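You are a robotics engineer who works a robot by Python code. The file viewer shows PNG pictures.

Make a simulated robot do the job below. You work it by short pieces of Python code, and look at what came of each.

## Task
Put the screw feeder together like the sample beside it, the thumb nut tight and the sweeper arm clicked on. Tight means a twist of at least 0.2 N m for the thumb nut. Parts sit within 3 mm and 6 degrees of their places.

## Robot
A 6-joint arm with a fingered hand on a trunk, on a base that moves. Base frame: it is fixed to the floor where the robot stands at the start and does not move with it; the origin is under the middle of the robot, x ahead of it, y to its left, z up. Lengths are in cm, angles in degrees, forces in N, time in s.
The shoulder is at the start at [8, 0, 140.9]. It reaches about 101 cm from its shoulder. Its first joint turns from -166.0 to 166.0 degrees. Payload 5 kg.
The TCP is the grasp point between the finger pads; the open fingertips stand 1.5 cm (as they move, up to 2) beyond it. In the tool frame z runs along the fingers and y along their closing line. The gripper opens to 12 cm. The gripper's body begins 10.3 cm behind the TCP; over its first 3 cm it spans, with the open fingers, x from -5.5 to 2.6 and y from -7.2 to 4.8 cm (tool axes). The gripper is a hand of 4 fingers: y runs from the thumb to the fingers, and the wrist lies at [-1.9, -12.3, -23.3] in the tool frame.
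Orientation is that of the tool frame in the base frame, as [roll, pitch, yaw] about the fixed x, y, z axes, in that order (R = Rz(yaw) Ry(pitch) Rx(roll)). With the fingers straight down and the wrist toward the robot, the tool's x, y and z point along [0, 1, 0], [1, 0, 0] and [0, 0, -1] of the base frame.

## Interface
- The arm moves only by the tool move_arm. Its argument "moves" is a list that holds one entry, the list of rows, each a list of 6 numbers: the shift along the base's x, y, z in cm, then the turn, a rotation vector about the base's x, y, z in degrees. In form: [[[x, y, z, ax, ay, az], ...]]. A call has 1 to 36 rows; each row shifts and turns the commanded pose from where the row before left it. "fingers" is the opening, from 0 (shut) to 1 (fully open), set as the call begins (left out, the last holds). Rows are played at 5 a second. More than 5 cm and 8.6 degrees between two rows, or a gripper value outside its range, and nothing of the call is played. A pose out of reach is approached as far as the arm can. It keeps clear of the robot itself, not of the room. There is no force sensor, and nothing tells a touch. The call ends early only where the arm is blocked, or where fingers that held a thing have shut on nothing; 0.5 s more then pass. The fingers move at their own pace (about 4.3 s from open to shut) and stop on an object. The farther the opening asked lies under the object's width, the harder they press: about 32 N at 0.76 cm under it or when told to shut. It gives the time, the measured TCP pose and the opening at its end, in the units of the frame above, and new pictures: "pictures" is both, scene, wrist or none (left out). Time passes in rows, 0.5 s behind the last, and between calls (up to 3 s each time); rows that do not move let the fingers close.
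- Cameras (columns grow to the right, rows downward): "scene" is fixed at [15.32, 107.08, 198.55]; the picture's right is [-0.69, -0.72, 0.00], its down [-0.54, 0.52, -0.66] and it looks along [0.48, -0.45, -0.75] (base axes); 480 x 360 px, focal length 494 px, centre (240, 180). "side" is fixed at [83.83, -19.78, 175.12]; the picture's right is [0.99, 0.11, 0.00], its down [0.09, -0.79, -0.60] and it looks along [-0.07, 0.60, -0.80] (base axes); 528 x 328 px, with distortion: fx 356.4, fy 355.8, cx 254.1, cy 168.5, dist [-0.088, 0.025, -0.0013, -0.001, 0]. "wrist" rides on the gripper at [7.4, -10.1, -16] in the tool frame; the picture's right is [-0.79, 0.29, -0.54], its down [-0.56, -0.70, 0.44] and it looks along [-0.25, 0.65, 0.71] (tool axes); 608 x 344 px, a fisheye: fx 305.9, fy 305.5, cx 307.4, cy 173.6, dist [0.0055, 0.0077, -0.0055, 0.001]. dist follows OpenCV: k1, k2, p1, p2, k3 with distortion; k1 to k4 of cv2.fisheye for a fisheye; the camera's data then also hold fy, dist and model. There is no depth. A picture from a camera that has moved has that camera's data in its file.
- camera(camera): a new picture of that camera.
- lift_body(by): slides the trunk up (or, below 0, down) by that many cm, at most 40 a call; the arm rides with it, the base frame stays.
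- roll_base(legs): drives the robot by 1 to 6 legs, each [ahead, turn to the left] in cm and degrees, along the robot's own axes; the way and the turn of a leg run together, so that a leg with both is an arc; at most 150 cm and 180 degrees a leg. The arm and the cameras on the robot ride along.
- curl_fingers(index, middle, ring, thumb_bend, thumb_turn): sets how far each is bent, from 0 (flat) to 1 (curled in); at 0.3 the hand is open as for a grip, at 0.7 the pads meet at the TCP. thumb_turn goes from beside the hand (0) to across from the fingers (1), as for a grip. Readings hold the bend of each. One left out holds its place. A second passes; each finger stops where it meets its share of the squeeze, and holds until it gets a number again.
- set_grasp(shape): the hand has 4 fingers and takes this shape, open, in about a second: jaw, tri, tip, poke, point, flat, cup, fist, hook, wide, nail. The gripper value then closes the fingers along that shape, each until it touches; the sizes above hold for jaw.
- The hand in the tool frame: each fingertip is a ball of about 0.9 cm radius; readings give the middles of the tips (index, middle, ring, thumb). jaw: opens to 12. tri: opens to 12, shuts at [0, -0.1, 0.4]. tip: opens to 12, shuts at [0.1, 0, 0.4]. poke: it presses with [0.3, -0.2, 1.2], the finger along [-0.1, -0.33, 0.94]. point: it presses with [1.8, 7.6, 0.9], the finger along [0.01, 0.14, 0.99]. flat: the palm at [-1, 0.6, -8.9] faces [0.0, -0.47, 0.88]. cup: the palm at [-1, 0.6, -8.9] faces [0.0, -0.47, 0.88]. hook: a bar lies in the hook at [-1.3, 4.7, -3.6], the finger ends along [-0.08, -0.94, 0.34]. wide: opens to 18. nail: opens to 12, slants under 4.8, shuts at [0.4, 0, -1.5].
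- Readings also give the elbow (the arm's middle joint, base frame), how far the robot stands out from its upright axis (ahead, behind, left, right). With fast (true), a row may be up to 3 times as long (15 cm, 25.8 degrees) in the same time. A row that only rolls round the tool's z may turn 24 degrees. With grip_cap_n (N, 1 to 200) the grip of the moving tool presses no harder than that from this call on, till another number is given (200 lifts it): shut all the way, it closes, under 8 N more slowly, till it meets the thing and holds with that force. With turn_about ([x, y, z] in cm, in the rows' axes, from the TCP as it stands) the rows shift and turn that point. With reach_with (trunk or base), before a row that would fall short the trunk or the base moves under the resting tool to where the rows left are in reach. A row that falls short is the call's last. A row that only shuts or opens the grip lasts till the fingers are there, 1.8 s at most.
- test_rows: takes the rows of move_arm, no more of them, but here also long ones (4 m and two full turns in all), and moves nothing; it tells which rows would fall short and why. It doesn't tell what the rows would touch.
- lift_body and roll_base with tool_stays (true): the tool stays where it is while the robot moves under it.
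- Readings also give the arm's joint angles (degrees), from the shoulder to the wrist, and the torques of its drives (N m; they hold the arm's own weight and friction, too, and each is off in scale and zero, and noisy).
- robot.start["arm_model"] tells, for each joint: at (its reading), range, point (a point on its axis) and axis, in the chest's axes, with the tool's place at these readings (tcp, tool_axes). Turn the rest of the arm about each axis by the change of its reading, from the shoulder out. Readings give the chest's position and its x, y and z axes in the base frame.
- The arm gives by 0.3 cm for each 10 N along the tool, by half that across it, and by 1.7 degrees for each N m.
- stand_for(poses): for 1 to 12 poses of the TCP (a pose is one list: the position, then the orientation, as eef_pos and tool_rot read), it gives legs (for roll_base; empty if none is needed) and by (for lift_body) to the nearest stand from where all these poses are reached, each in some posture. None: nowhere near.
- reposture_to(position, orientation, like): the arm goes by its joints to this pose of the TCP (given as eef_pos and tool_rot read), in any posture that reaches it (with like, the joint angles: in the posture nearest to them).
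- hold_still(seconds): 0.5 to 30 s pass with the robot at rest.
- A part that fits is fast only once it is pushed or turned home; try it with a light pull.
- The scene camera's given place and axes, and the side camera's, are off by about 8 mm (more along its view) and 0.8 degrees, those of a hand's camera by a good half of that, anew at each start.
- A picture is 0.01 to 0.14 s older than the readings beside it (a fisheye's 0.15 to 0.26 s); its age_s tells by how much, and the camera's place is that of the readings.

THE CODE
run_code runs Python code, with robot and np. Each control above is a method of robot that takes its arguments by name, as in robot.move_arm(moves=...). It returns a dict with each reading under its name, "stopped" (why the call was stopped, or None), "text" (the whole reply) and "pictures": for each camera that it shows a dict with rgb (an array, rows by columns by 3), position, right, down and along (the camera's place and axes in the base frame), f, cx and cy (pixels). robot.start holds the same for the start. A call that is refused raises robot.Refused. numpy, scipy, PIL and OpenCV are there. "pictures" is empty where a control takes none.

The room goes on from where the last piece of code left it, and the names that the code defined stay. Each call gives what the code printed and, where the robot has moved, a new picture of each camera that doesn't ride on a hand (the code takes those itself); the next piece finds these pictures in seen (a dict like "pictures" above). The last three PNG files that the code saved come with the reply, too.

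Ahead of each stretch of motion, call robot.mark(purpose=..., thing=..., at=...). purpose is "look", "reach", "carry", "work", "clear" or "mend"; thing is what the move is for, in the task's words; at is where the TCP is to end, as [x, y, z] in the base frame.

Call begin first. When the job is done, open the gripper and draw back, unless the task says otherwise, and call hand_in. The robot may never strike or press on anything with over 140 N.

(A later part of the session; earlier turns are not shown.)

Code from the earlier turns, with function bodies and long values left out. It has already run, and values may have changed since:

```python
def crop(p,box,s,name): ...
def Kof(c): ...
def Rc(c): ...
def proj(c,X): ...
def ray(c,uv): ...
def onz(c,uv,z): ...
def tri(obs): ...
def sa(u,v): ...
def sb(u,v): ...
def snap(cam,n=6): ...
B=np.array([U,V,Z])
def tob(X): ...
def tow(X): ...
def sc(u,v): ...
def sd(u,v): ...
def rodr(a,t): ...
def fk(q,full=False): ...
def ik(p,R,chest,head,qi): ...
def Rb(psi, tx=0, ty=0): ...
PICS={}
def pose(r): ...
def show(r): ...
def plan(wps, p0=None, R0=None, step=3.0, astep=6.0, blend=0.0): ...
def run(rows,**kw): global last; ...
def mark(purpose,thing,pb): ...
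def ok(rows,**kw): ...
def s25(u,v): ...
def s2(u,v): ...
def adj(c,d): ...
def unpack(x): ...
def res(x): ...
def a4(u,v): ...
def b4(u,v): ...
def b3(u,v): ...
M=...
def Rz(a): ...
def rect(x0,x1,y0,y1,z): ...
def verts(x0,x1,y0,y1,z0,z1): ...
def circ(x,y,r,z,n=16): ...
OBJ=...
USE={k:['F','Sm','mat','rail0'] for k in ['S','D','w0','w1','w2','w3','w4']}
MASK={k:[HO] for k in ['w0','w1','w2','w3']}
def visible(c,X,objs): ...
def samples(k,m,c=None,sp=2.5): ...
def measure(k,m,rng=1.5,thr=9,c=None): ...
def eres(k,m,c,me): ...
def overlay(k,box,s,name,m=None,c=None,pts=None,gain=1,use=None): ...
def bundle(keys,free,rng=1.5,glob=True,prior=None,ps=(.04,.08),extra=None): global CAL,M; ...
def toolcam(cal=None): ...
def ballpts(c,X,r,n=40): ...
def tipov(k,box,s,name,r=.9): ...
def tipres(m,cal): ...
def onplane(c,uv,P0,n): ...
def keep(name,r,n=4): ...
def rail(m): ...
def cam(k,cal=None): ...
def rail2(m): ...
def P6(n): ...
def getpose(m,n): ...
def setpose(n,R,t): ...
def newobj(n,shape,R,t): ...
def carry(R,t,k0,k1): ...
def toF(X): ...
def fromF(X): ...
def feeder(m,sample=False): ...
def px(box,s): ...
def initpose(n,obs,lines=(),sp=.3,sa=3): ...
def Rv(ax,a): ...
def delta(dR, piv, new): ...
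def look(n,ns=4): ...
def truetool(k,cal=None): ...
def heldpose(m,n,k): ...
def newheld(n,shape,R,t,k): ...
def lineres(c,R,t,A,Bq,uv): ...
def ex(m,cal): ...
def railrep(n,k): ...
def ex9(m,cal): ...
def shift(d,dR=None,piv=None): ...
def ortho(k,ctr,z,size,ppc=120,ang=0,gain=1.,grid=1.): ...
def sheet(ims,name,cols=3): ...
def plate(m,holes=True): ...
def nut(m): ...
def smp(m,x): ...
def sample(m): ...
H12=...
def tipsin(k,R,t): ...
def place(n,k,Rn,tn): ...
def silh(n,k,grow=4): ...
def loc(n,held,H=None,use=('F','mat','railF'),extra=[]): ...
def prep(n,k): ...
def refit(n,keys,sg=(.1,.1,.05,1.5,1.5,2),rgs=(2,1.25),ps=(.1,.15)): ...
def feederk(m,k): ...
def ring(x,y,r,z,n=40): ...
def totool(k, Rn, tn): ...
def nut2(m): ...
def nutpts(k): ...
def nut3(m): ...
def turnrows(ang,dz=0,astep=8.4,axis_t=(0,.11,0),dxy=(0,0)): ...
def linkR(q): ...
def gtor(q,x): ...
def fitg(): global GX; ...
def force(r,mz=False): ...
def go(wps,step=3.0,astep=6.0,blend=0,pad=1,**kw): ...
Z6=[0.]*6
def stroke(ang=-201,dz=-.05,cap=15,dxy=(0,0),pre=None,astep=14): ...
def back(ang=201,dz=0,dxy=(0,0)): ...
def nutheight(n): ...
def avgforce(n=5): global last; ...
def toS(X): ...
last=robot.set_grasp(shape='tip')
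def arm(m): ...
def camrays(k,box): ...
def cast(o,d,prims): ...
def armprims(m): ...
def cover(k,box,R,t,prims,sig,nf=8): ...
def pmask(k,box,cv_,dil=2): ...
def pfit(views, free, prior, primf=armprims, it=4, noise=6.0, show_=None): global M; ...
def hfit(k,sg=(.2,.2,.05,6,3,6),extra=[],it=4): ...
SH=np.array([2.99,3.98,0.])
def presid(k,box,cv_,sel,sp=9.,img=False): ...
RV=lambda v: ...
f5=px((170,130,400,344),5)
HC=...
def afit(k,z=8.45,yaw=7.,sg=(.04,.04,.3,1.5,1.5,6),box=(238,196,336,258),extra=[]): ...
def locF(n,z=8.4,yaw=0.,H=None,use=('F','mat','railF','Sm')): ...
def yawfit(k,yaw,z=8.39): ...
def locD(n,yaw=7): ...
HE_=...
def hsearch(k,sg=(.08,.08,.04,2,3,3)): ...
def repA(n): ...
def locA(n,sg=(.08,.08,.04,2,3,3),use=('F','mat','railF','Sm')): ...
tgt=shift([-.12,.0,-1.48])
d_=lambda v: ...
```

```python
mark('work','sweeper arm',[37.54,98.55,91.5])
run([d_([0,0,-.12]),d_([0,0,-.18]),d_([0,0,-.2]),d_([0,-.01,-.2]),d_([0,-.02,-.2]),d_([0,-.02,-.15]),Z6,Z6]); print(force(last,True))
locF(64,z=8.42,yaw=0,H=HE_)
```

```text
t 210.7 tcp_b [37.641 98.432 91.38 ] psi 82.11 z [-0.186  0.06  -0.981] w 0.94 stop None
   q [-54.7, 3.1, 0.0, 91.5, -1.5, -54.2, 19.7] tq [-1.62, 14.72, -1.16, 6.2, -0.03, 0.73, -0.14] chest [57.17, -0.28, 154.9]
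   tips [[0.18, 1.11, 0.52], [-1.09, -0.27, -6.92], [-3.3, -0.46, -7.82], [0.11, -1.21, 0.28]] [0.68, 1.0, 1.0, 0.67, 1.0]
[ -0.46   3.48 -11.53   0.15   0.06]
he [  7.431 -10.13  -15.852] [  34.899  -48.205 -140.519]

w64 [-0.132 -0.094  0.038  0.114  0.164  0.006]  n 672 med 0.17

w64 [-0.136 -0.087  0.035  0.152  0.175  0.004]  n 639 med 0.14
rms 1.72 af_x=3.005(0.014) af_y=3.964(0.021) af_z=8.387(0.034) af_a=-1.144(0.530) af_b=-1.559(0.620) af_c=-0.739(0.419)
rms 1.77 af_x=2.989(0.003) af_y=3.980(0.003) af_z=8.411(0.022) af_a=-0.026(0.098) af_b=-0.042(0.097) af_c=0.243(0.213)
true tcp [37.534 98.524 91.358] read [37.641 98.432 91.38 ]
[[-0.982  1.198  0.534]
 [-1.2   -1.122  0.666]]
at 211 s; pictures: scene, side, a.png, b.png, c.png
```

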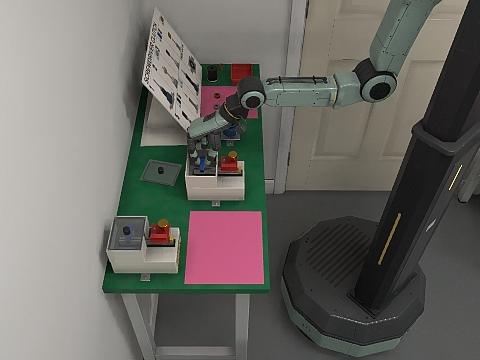

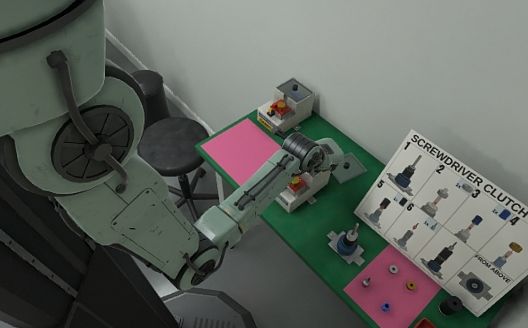

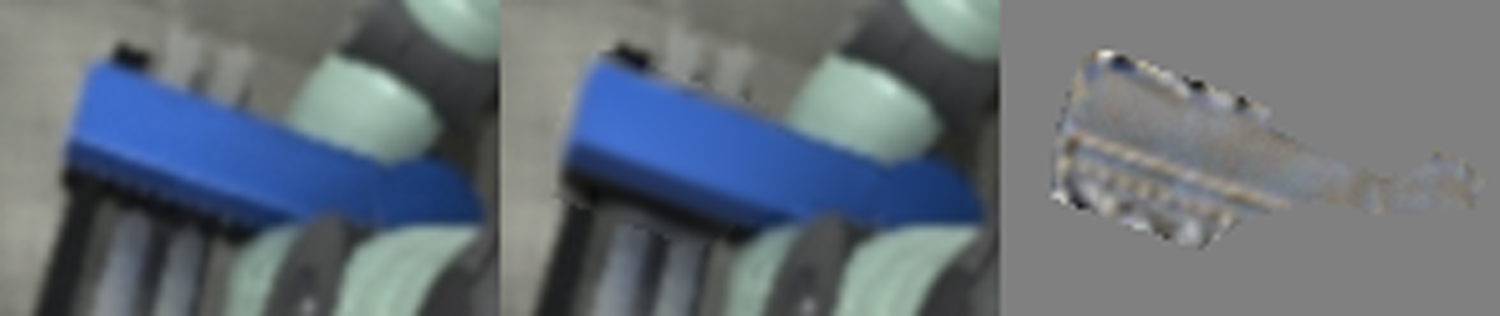

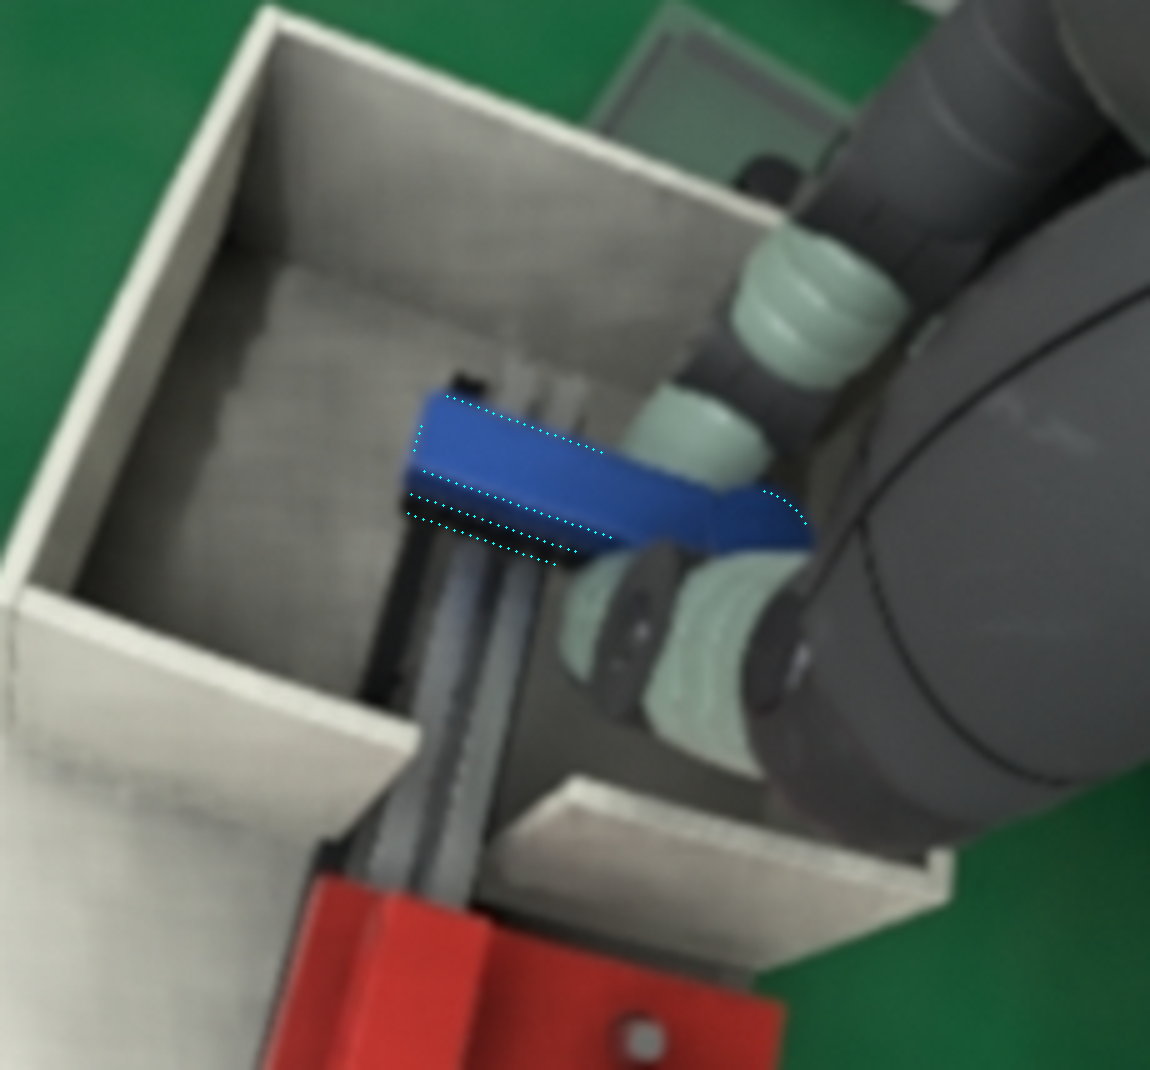

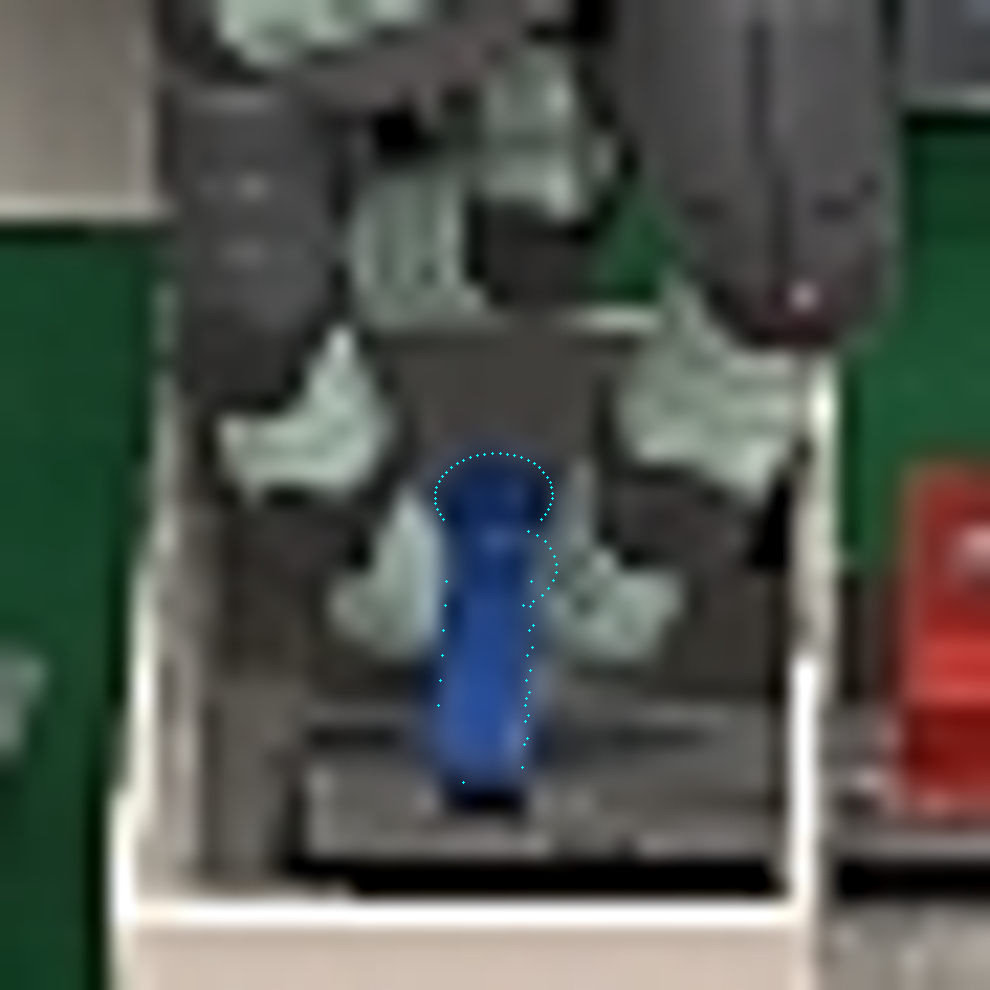

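```python
mark('work','sweeper arm',[37.54,98.55,91.5])
run([d_([0,.01,.15]),d_([0,.02,.25]),d_([0,.01,.25]),d_([0,0,.17]),Z6,Z6]); print(force(last,True))
locF(65,z=8.45,yaw=0,H=HE_)
```

```text
t 212.3 tcp_b [37.564 98.484 91.79 ] psi 82.14 z [-0.185  0.058 -0.981] w 0.78 stop None
   q [-54.7, 3.1, 0.0, 92.3, -1.7, -55.2, 19.7] tq [-2.36, 20.08, -1.33, 10.35, 0.13, 1.56, 0.04] chest [57.3, -0.21, 154.86]
   tips [[0.18, 1.11, 0.52], [-1.09, -0.27, -6.92], [-3.3, -0.46, -7.82], [0.02, -1.2, 0.25]] [0.68, 1.0, 1.0, 0.67, 1.0]
[-0.13  1.33 -1.75  0.11  0.05]
he [  7.442 -10.026 -15.856] [  34.808  -48.206 -140.633]

w65 [-0.103 -0.042  0.088 -0.016  0.158 -0.03 ]  n 641 med 0.15

w65 [-0.106 -0.035  0.087  0.01   0.163 -0.031]  n 647 med 0.12
rms 3.34 af_x=3.168(0.014) af_y=3.987(0.026) af_z=8.201(0.040) af_a=-5.641(0.613) af_b=-1.842(0.601) af_c=-2.887(0.412)
rms 3.34 af_x=2.993(0.003) af_y=3.980(0.003) af_z=8.674(0.023) af_a=0.036(0.098) af_b=0.043(0.097) af_c=-1.557(0.226)
true tcp [37.524 98.556 91.69 ] read [37.564 98.484 91.79 ]
[[-1.034  1.197  0.596]
 [-1.085 -1.128  0.752]]
at 212 s; pictures: scene, side, a.png, b.png, c.png
```

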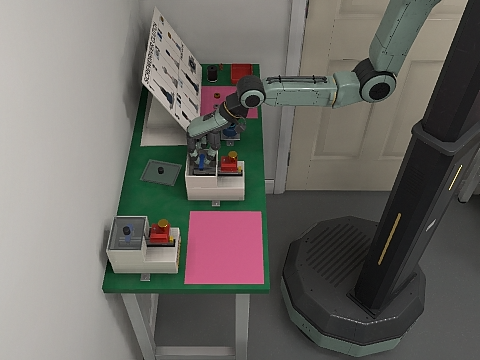

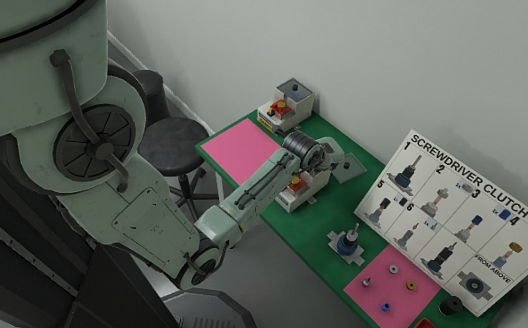

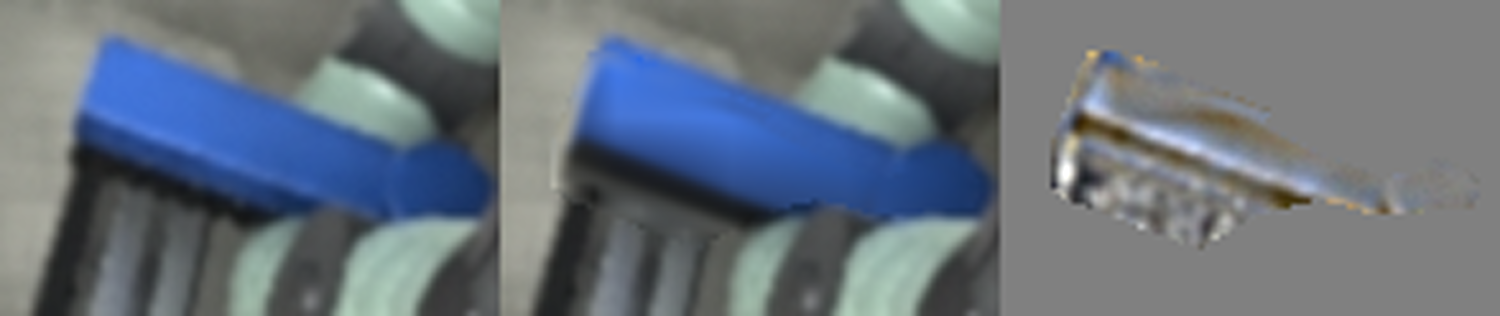

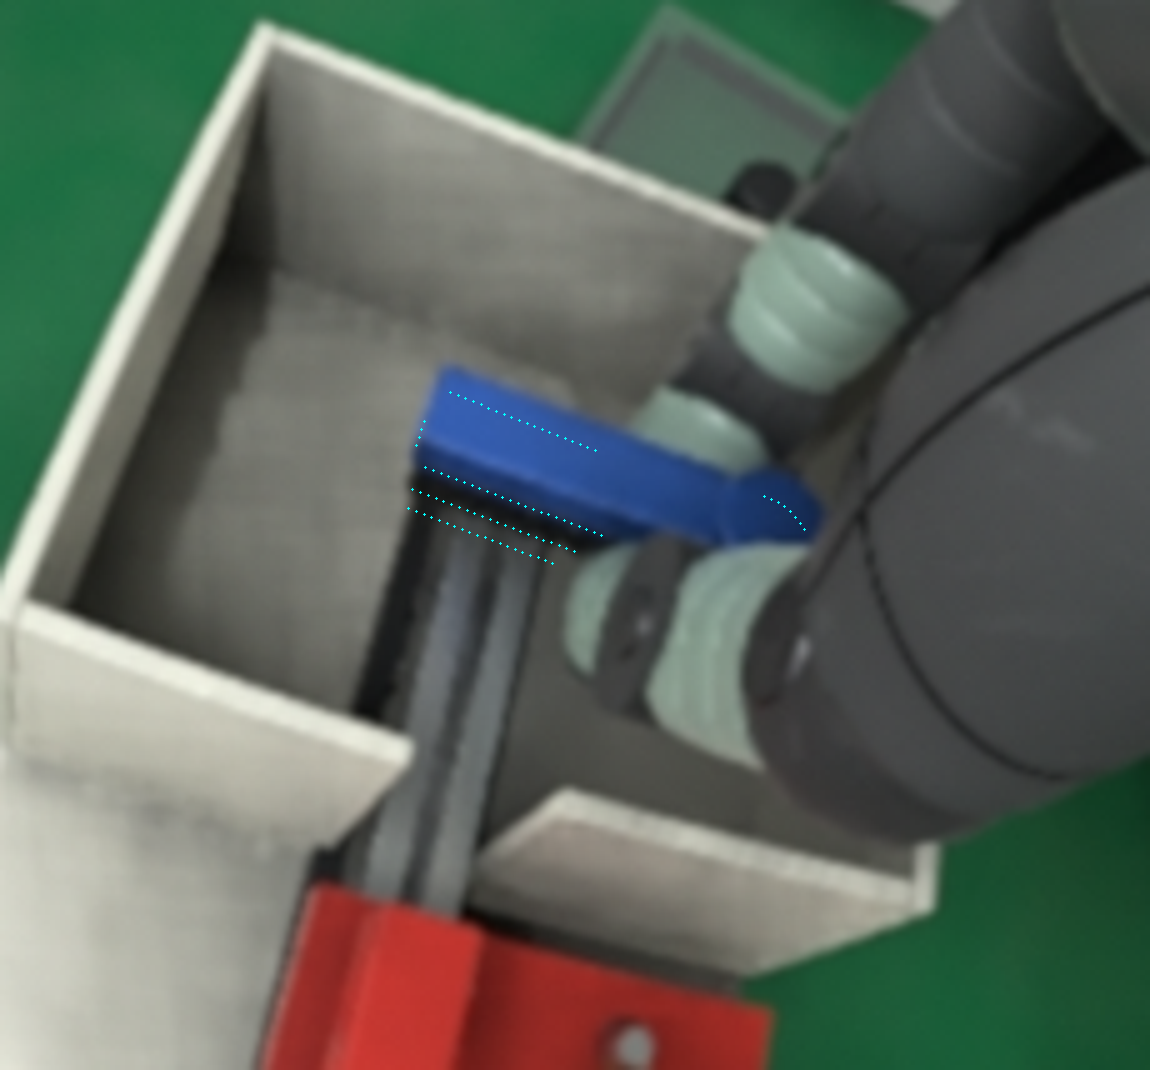

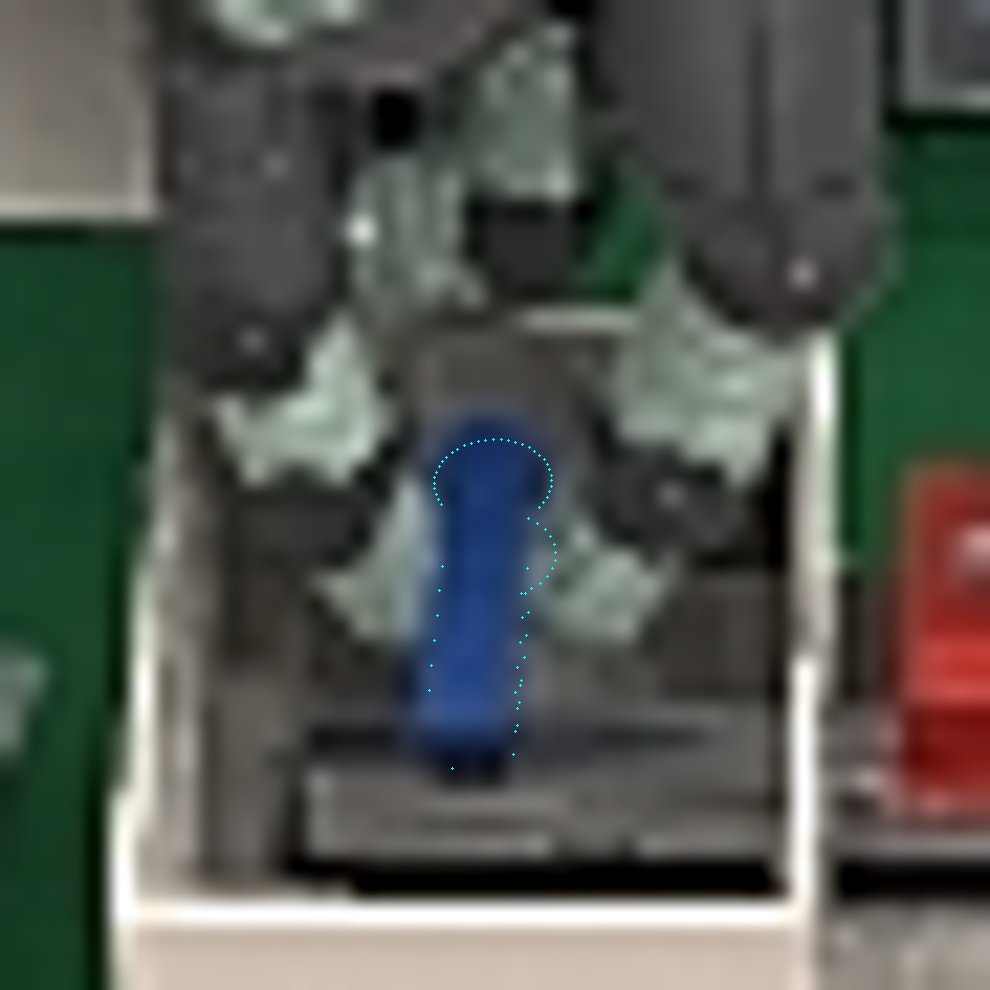

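```python
k='w65'
HF=np.array([f5(*p) for p in [(900,860),(750,790),(580,730),(545,640),(555,575),(600,536),(670,526),(715,540),(820,535),(850,480),(790,430),(765,460),(730,465),(690,450),(620,425),(630,390),(720,230),(830,80)]]+[(400,84),(440,88),(608,150),(608,344),(330,344)])
MASK[k]=[HF]
def ffit(k,init,sg,box=(238,192,340,258),it=8,extra=[]):
    M.update(zip(P6('af_'),init)); pfit([(k,box,OBJ['af_'],'sgw')]+extra,P6('af_'),{a_:(M[a_],s_) for a_,s_ in zip(P6('af_'),sg)},show_='a.png',it=it)
ffit(k,(2.99,3.98,9.15,-7,0,-2),(.04,.04,.2,5,4,4))
print(tipsin(k,*OBJ['af_'](M,0)[:2])[[0,3]])
overlay(k,(170,130,400,344),5,'b.png',gain=1.3,use=['af_'])
overlay('S65',(180,135,225,180),22,'c.png',use=['af_'],gain=1.3)
```

```text
rms 1.59 af_x=2.990(0.008) af_y=3.975(0.015) af_z=9.273(0.017) af_a=-1.555(0.508) af_b=-3.370(0.273) af_c=-2.979(0.260)
true tcp [37.524 98.556 91.69 ] read [37.564 98.484 91.79 ]
[[-1.057  1.176  0.091]
 [-1.045 -1.153  0.189]]
at 212 s; pictures: a.png, b.png, c.png
```

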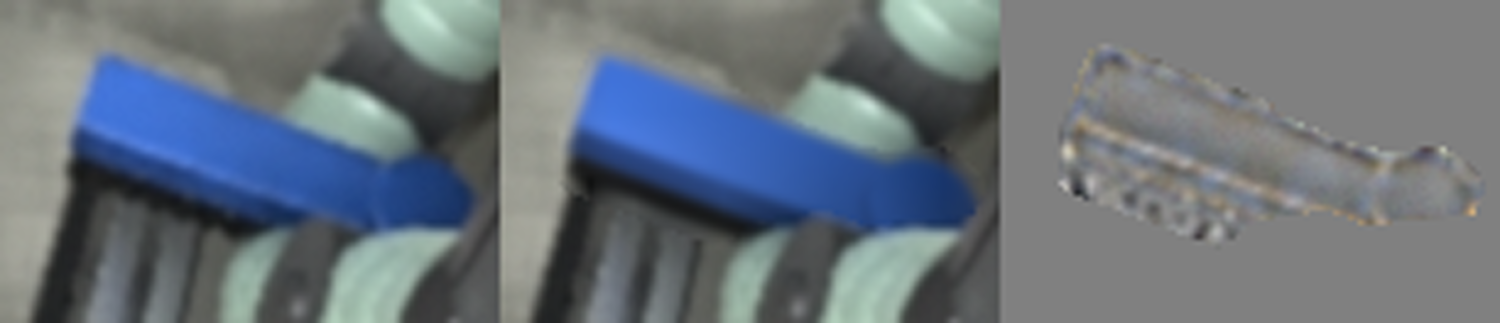

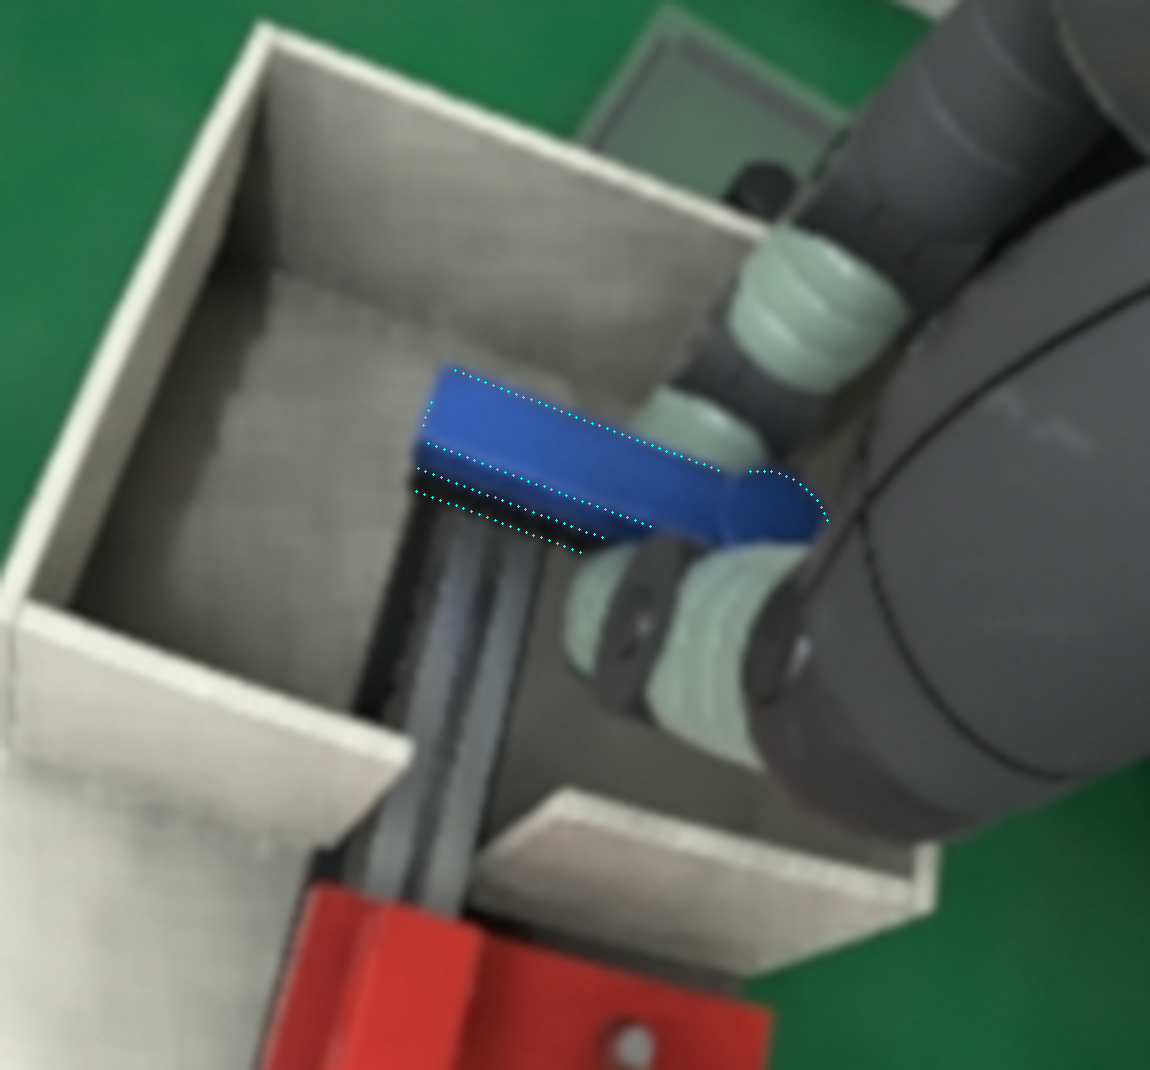

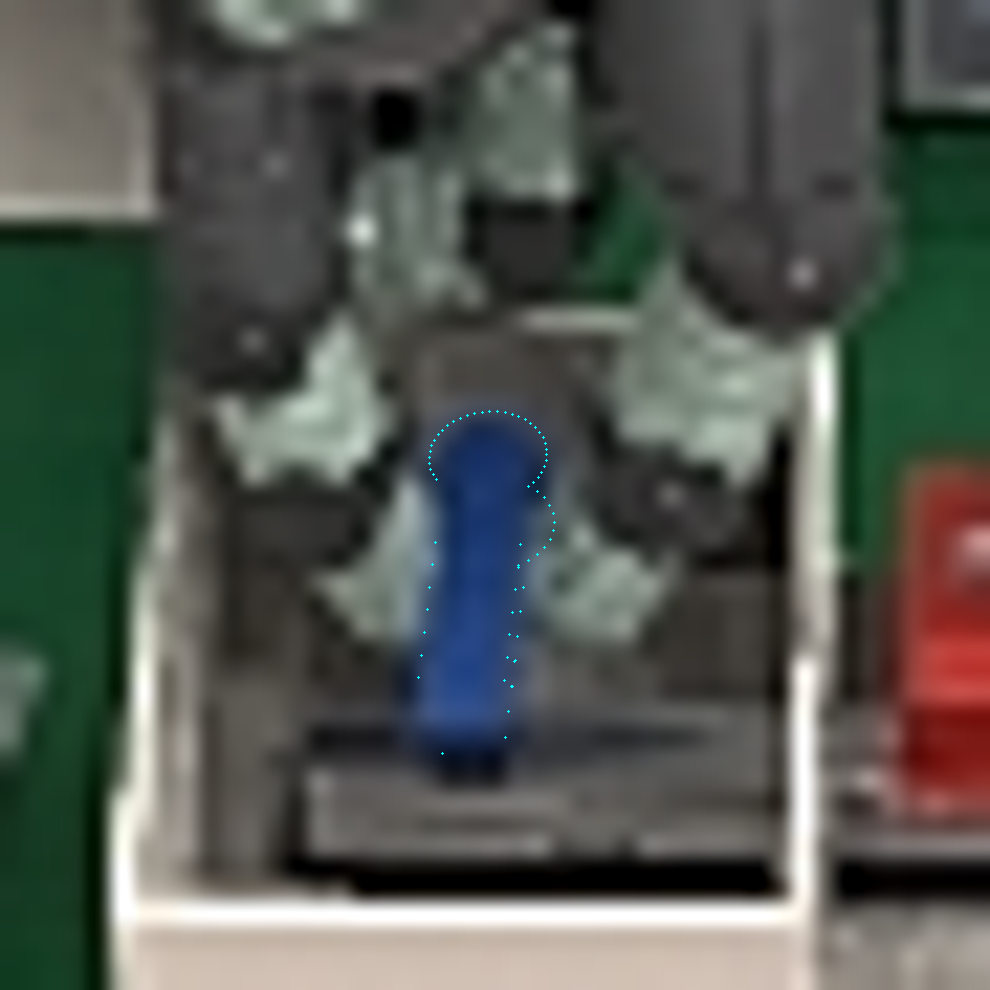

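```python
PVh=fromF(SH+[0,0,9.3])
a_=shift([0,0,-.1],RV([.5,1.5,1.]),PVh); b_=shift([0,-.02,-.68],RV([.5,2.,2.5]),PVh); mark('mend','sweeper arm',b_[0])
go([a_,b_],step=.3,astep=2,pad=2)
look(66); k='w66'; M.update(af_z=8.6); MASK[k]=[H12,HF,silh('af_',k,9)]; USE[k]=['F','mat','railF','Sm']
for rg in (3,2,1.25): bundle([k],[],rg,glob=False,ps=(.15,.3))
MASK[k]=[HF]; ffit(k,(2.99,3.98,8.6,-1,-1,-.5),(.03,.03,.2,3,3,4))
print(tipsin(k,*OBJ['af_'](M,0)[:2])[[0,3]])
overlay(k,(170,130,400,344),5,'b.png',gain=1.3,use=['af_'])
overlay('S66',(180,135,225,180),22,'c.png',use=['af_'],gain=1.3)
```

```text
every row is in reach
t 213.8 tcp_b [37.498 98.394 91.   ] psi 84.19 z [-0.227  0.06  -0.972] w 0.78 stop None
   q [-52.8, 2.9, 0.0, 90.9, 3.7, -52.9, 14.8] tq [-2.28, 18.36, -1.32, 10.03, 0.22, 1.33, 0.04] chest [57.29, -0.21, 154.87]
   tips [[0.18, 1.11, 0.52], [-1.09, -0.27, -6.92], [-3.3, -0.46, -7.82], [0.02, -1.2, 0.25]] [0.68, 1.0, 1.0, 0.67, 1.0]
   force [ 0.13  0.39 -2.09  0.08  0.06]
he [  7.436  -9.893 -16.024] [  35.02   -48.072 -140.518]

w66 [-0.034 -0.118  0.065 -0.086  0.154 -0.117]  n 714 med 0.15

w66 [-0.033 -0.122  0.06  -0.074  0.159 -0.129]  n 654 med 0.12

w66 [-0.034 -0.113  0.059 -0.043  0.16  -0.133]  n 661 med 0.12
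rms 2.13 af_x=2.975(0.007) af_y=4.007(0.014) af_z=8.624(0.020) af_a=0.955(0.459) af_b=-1.867(0.295) af_c=-0.682(0.218)
true tcp [37.524 98.528 91.032] read [37.498 98.394 91.   ]
[[-1.057  1.154  0.019]
 [-1.043 -1.17   0.197]]
at 214 s; pictures: scene, side, a.png, b.png, c.png
```

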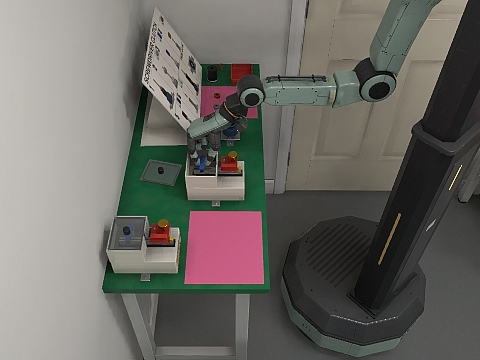

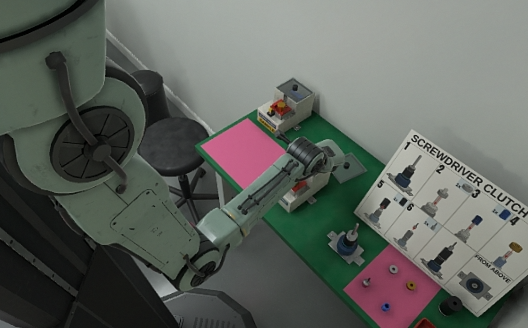

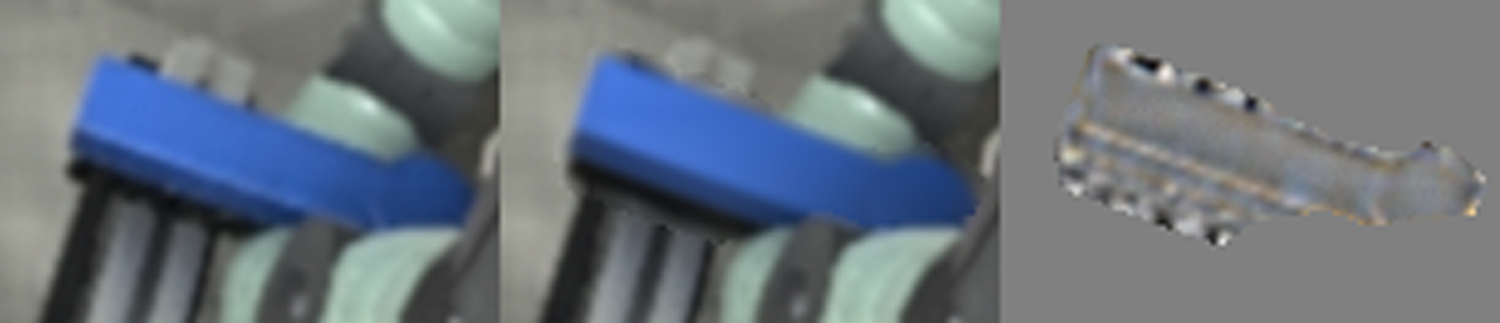

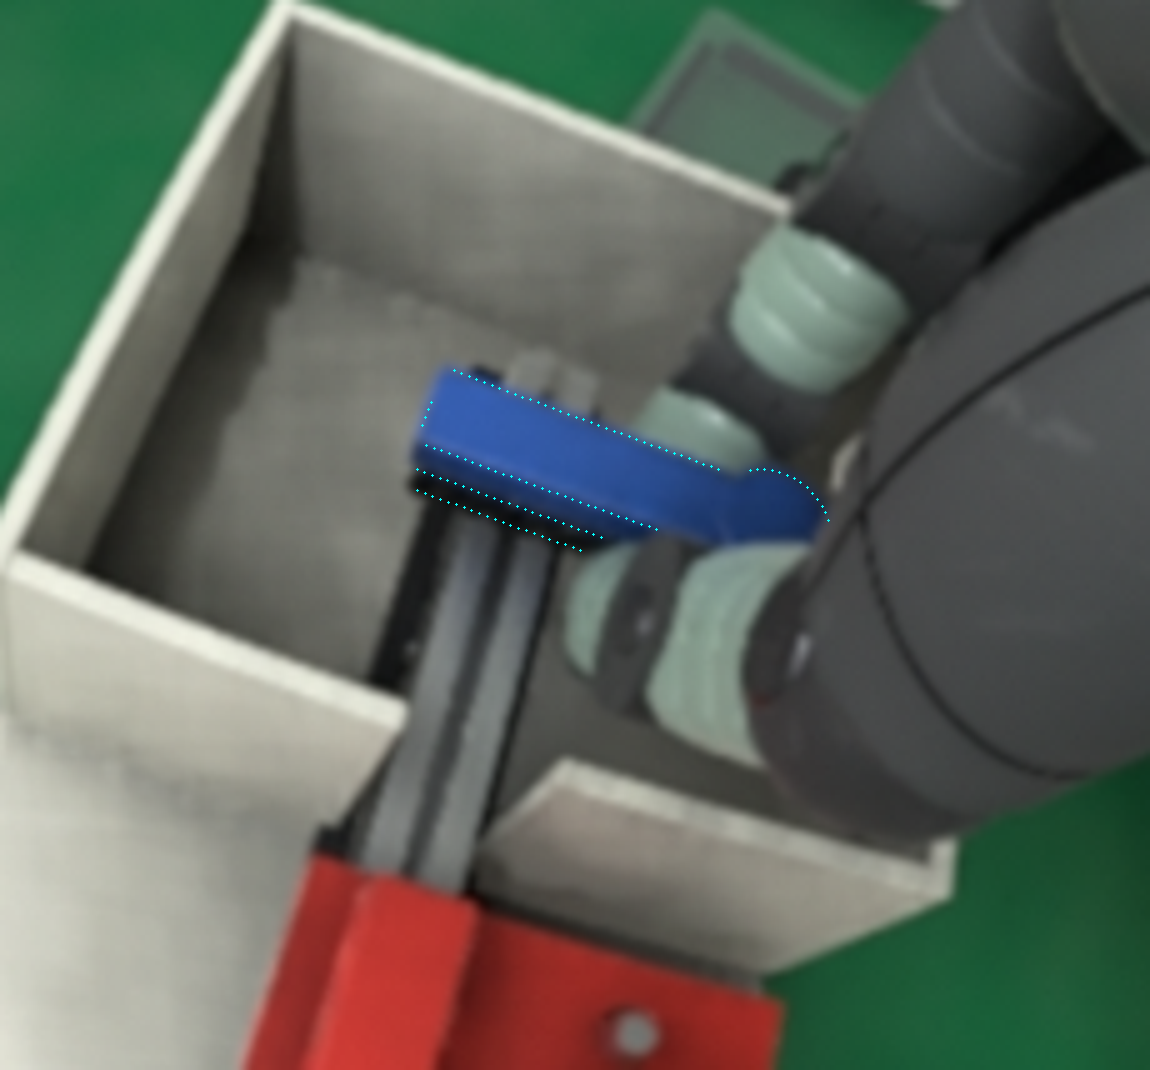

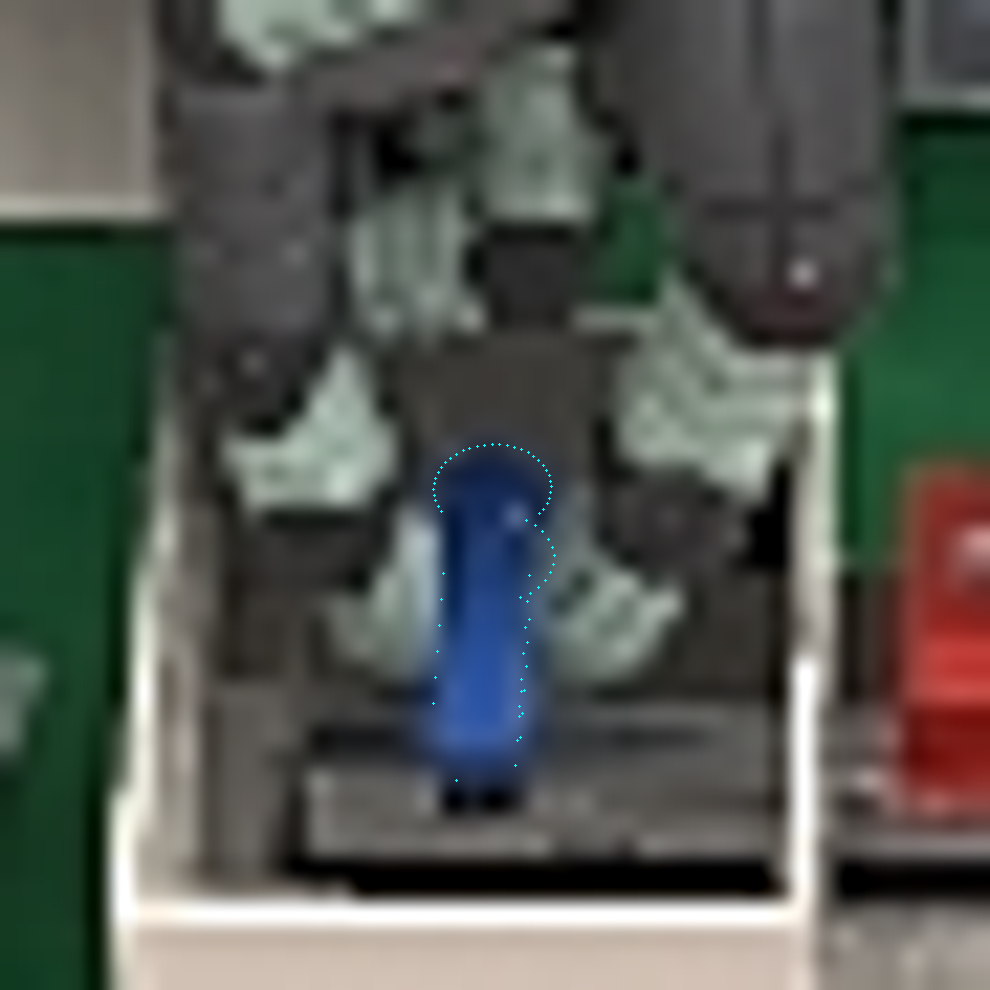

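```python
Rn=B@Rb(85,-4); tn=fromF([1.84,3.98,9.56])-Rn@[.15,-.06,.42]
b_=totool('w66',Rn,tn); mark('mend','sweeper arm',b_[0])
rows=[Z6,Z6]+plan([b_],step=.4,astep=4)+[Z6,Z6]
assert ok(rows); run(rows,fingers=0.13,grip_cap_n=14); print(force(last,True))
def locG(n,init,H,sg=(.02,.02,.2,2,2,5)):
    look(n); k='w%d'%n; M.update(zip(P6('af_'),init)); MASK[k]=[H12]+H+[silh('af_',k,10)]; USE[k]=['F','mat','railF','Sm']
    for rg in (3,2,1.25): bundle([k],[],rg,glob=False,ps=(.15,.3))
    MASK[k]=H; bx=(238,192,340,258); I=PICS[k]['f32'][bx[1]:bx[3],bx[0]:bx[2]]; bl=np.clip(((I[...,2]-I[...,0])/(I[...,2]+I[...,0]+10))/.45,0,1)
    cov=lambda m: cover(k,bx,*OBJ['af_'](m,k)[:2],armprims(m),m['sgw']); sel=pmask(k,bx,cov(M),dil=14); best=(1e9,)
    for dz in (0,.2,.4):
        for dy in np.arange(-12,12.1,1.5):
            c_=cov(dict(M,af_z=init[2]+dz,af_c=init[5]+dy)); best=min(best,(((1-c_[...,0]-c_[...,4]-bl)[sel]**2).sum(),dz,dy))
    print(best); init=list(init); init[2]+=best[1]; init[5]+=best[2]; ffit(k,init,sg)
    print(tipsin(k,*OBJ['af_'](M,0)[:2])[[0,3]])
    overlay(k,(170,130,400,344),5,'b.png',gain=1.3,use=['af_'])
    overlay('S%d'%n,(180,135,225,180),22,'c.png',use=['af_'],gain=1.3)
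locG(67,(2.99,3.98,8.4,0,0,0),[HE_,HC])
```

```text
every row is in reach
t 216.8 tcp_b [37.559 98.286 91.93 ] psi 85.10 z [ 0.006  0.068 -0.998] w 1.5 stop None
   q [-60.1, 3.8, 0.0, 92.5, -13.8, -57.6, 21.3] tq [-1.48, 19.81, -1.41, 10.38, -0.15, 1.37, 0.05] chest [57.31, -0.19, 154.86]
   tips [[0.26, 1.72, 0.52], [-1.09, -0.54, -5.49], [-3.35, -0.89, -6.51], [-0.03, -1.82, 0.4]] [0.64, 0.93, 0.95, 0.66, 1.0]
[ 0.01  0.73 -1.59  0.    0.05]
he [  7.459  -9.887 -16.14 ] [  34.546  -48.05  -140.583]

w67 [-0.126 -0.117  0.147  0.047  0.012 -0.056]  n 641 med 0.24

w67 [-0.209 -0.136  0.099  0.076  0.216 -0.13 ]  n 636 med 0.15

w67 [-0.218 -0.129  0.101  0.095  0.238 -0.117]  n 579 med 0.12
(np.float32(50.66485), 0.2, np.float64(3.0))
rms 1.80 af_x=2.928(0.012) af_y=3.988(0.015) af_z=8.642(0.028) af_a=1.112(0.562) af_b=-4.352(0.441) af_c=1.115(0.282)
true tcp [37.4   98.471 91.889] read [37.559 98.286 91.93 ]
[[-0.952  1.782  0.913]
 [-1.036 -1.771  0.852]]
at 217 s; pictures: scene, side, a.png, b.png, c.png
```

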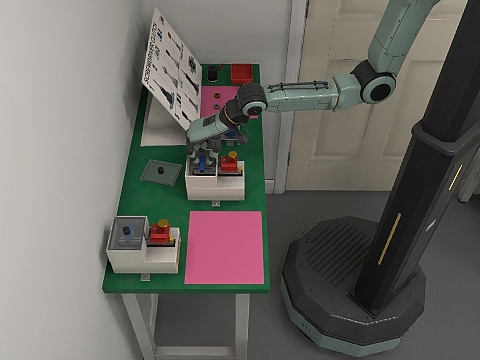

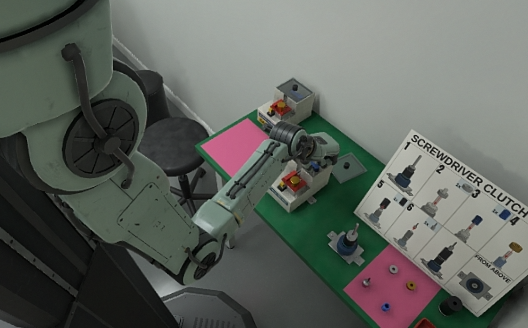

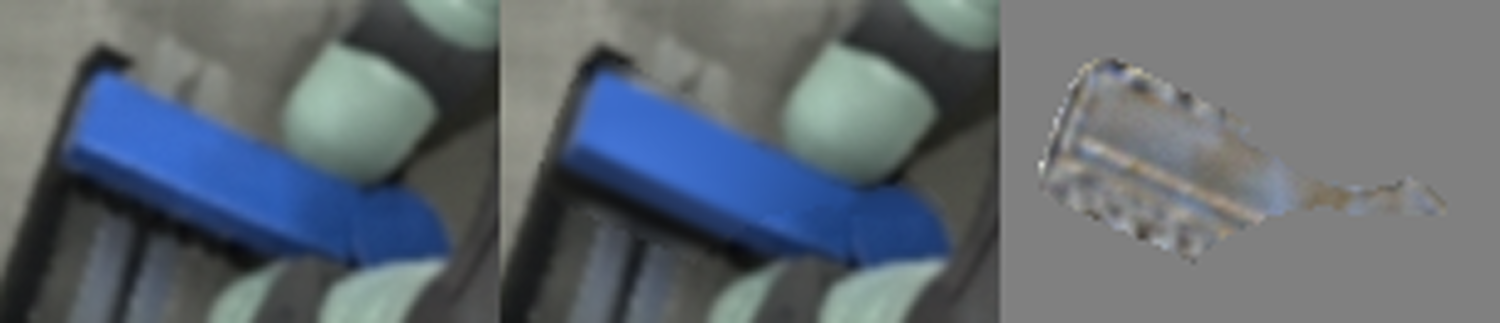

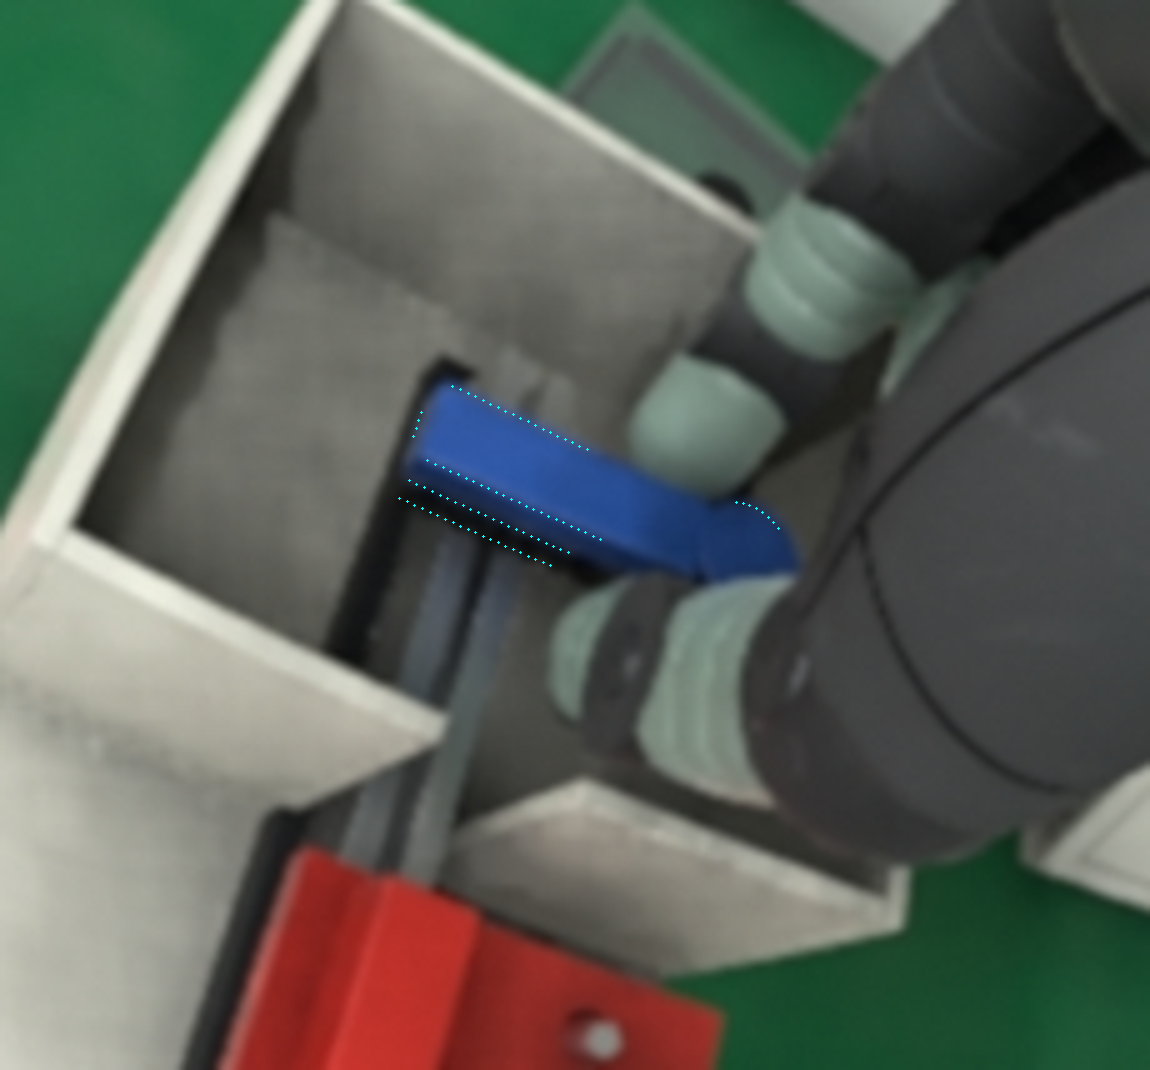

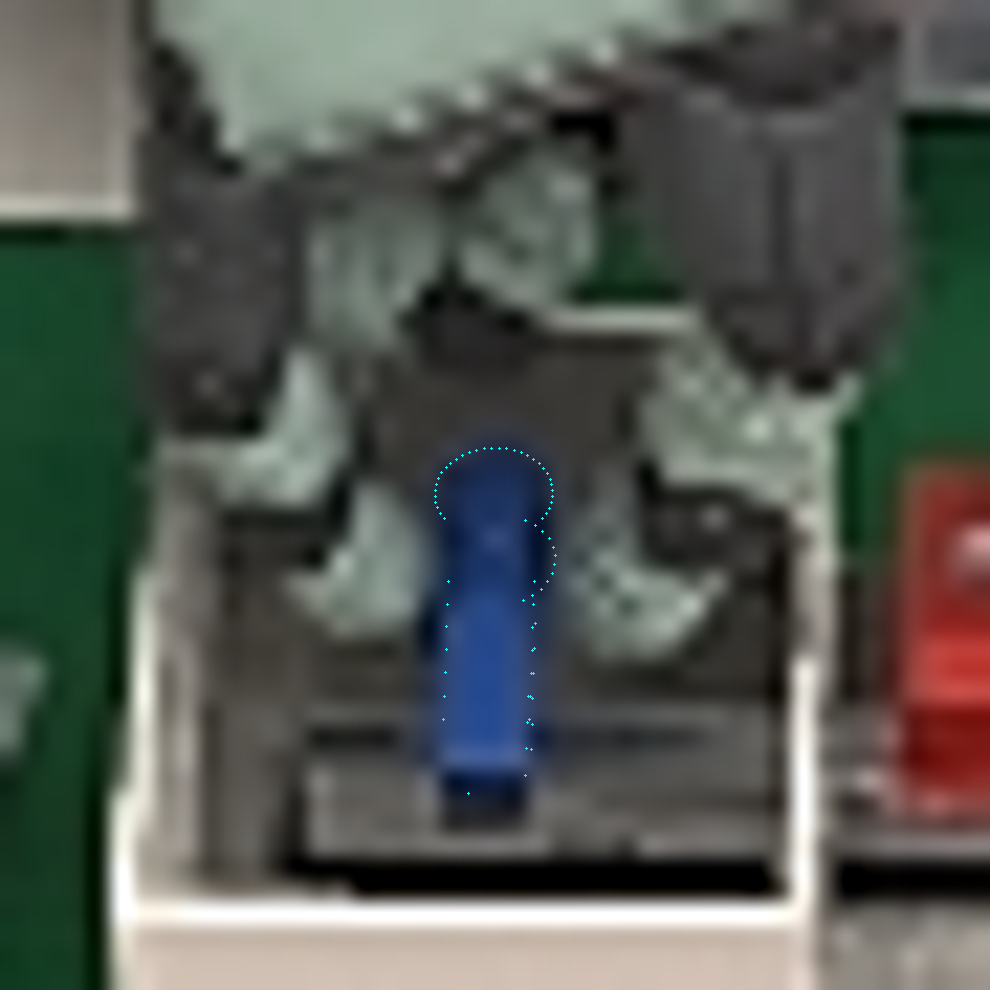

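```python
run([d_([-.03,0,.1]),d_([-.04,0,.13])])
run([Z6,Z6,Z6],fingers=0,grip_cap_n=15)
PVh=fromF(SH+[0,0,9.0])
go([shift([0,0,0],RV([-.5,3.5,0]),PVh)],step=.3,astep=2,pad=2)
locG(68,(2.99,3.98,8.5,0,-.5,0),[HE_,HC])
```

```text
t 217.5 tcp_b [37.335 98.377 92.24 ] psi 85.19 z [ 0.004  0.068 -0.998] w 1.5 stop None
   q [-60.1, 3.8, 0.0, 93.0, -13.7, -58.0, 21.2] tq [-2.35, 20.27, -1.53, 10.77, -0.12, 1.28, 0.03] chest [57.31, -0.19, 154.86]
   tips [[0.26, 1.72, 0.52], [-1.09, -0.54, -5.49], [-3.35, -0.89, -6.51], [-0.03, -1.82, 0.4]] [0.64, 0.93, 0.95, 0.66, 1.0]
t 219.2 tcp_b [37.341 98.327 92.2  ] psi 85.19 z [ 0.004  0.066 -0.998] w 0.77 stop None
   q [-60.1, 3.7, 0.0, 93.0, -13.7, -58.0, 21.2] tq [-2.39, 20.94, -1.51, 11.09, -0.21, 1.56, 0.11] chest [57.3, -0.19, 154.86]
   tips [[0.32, 1.32, 0.54], [-1.02, -0.46, -6.69], [-3.32, -0.71, -7.53], [0.03, -1.1, 0.29]] [0.67, 1.0, 1.0, 0.68, 1.0]
every row is in reach
t 220.6 tcp_b [37.493 98.443 92.25 ] psi 84.93 z [-0.051  0.059 -0.997] w 0.78 stop None
   q [-58.2, 3.6, 0.0, 93.2, -9.5, -57.7, 19.6] tq [-2.71, 20.79, -1.2, 10.88, -0.12, 1.59, 0.12] chest [57.3, -0.19, 154.86]
   tips [[0.32, 1.32, 0.54], [-1.15, -0.39, -6.9], [-3.34, -0.54, -7.76], [0.03, -1.1, 0.29]] [0.67, 1.0, 1.0, 0.68, 1.0]
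   force [-0.3   0.82 -0.35 -0.01  0.05]
he [  7.493 -10.068 -16.014] [  34.869  -48.18  -140.559]

w68 [-0.091  0.019  0.068  0.004  0.109 -0.078]  n 622 med 0.14

w68 [-0.092  0.02   0.069  0.009  0.11  -0.077]  n 616 med 0.13

w68 [-0.094  0.022  0.07   0.014  0.112 -0.074]  n 617 med 0.12
(np.float32(30.031898), 0.2, np.float64(1.5))
rms 1.77 af_x=2.963(0.013) af_y=3.975(0.014) af_z=8.619(0.023) af_a=-2.388(0.486) af_b=-2.910(0.371) af_c=-0.031(0.307)
true tcp [37.476 98.452 92.169] read [37.493 98.443 92.25 ]
[[-1.07   1.297  1.233]
 [-0.983 -1.151  1.226]]
at 221 s; pictures: scene, side, a.png, b.png, c.png
```

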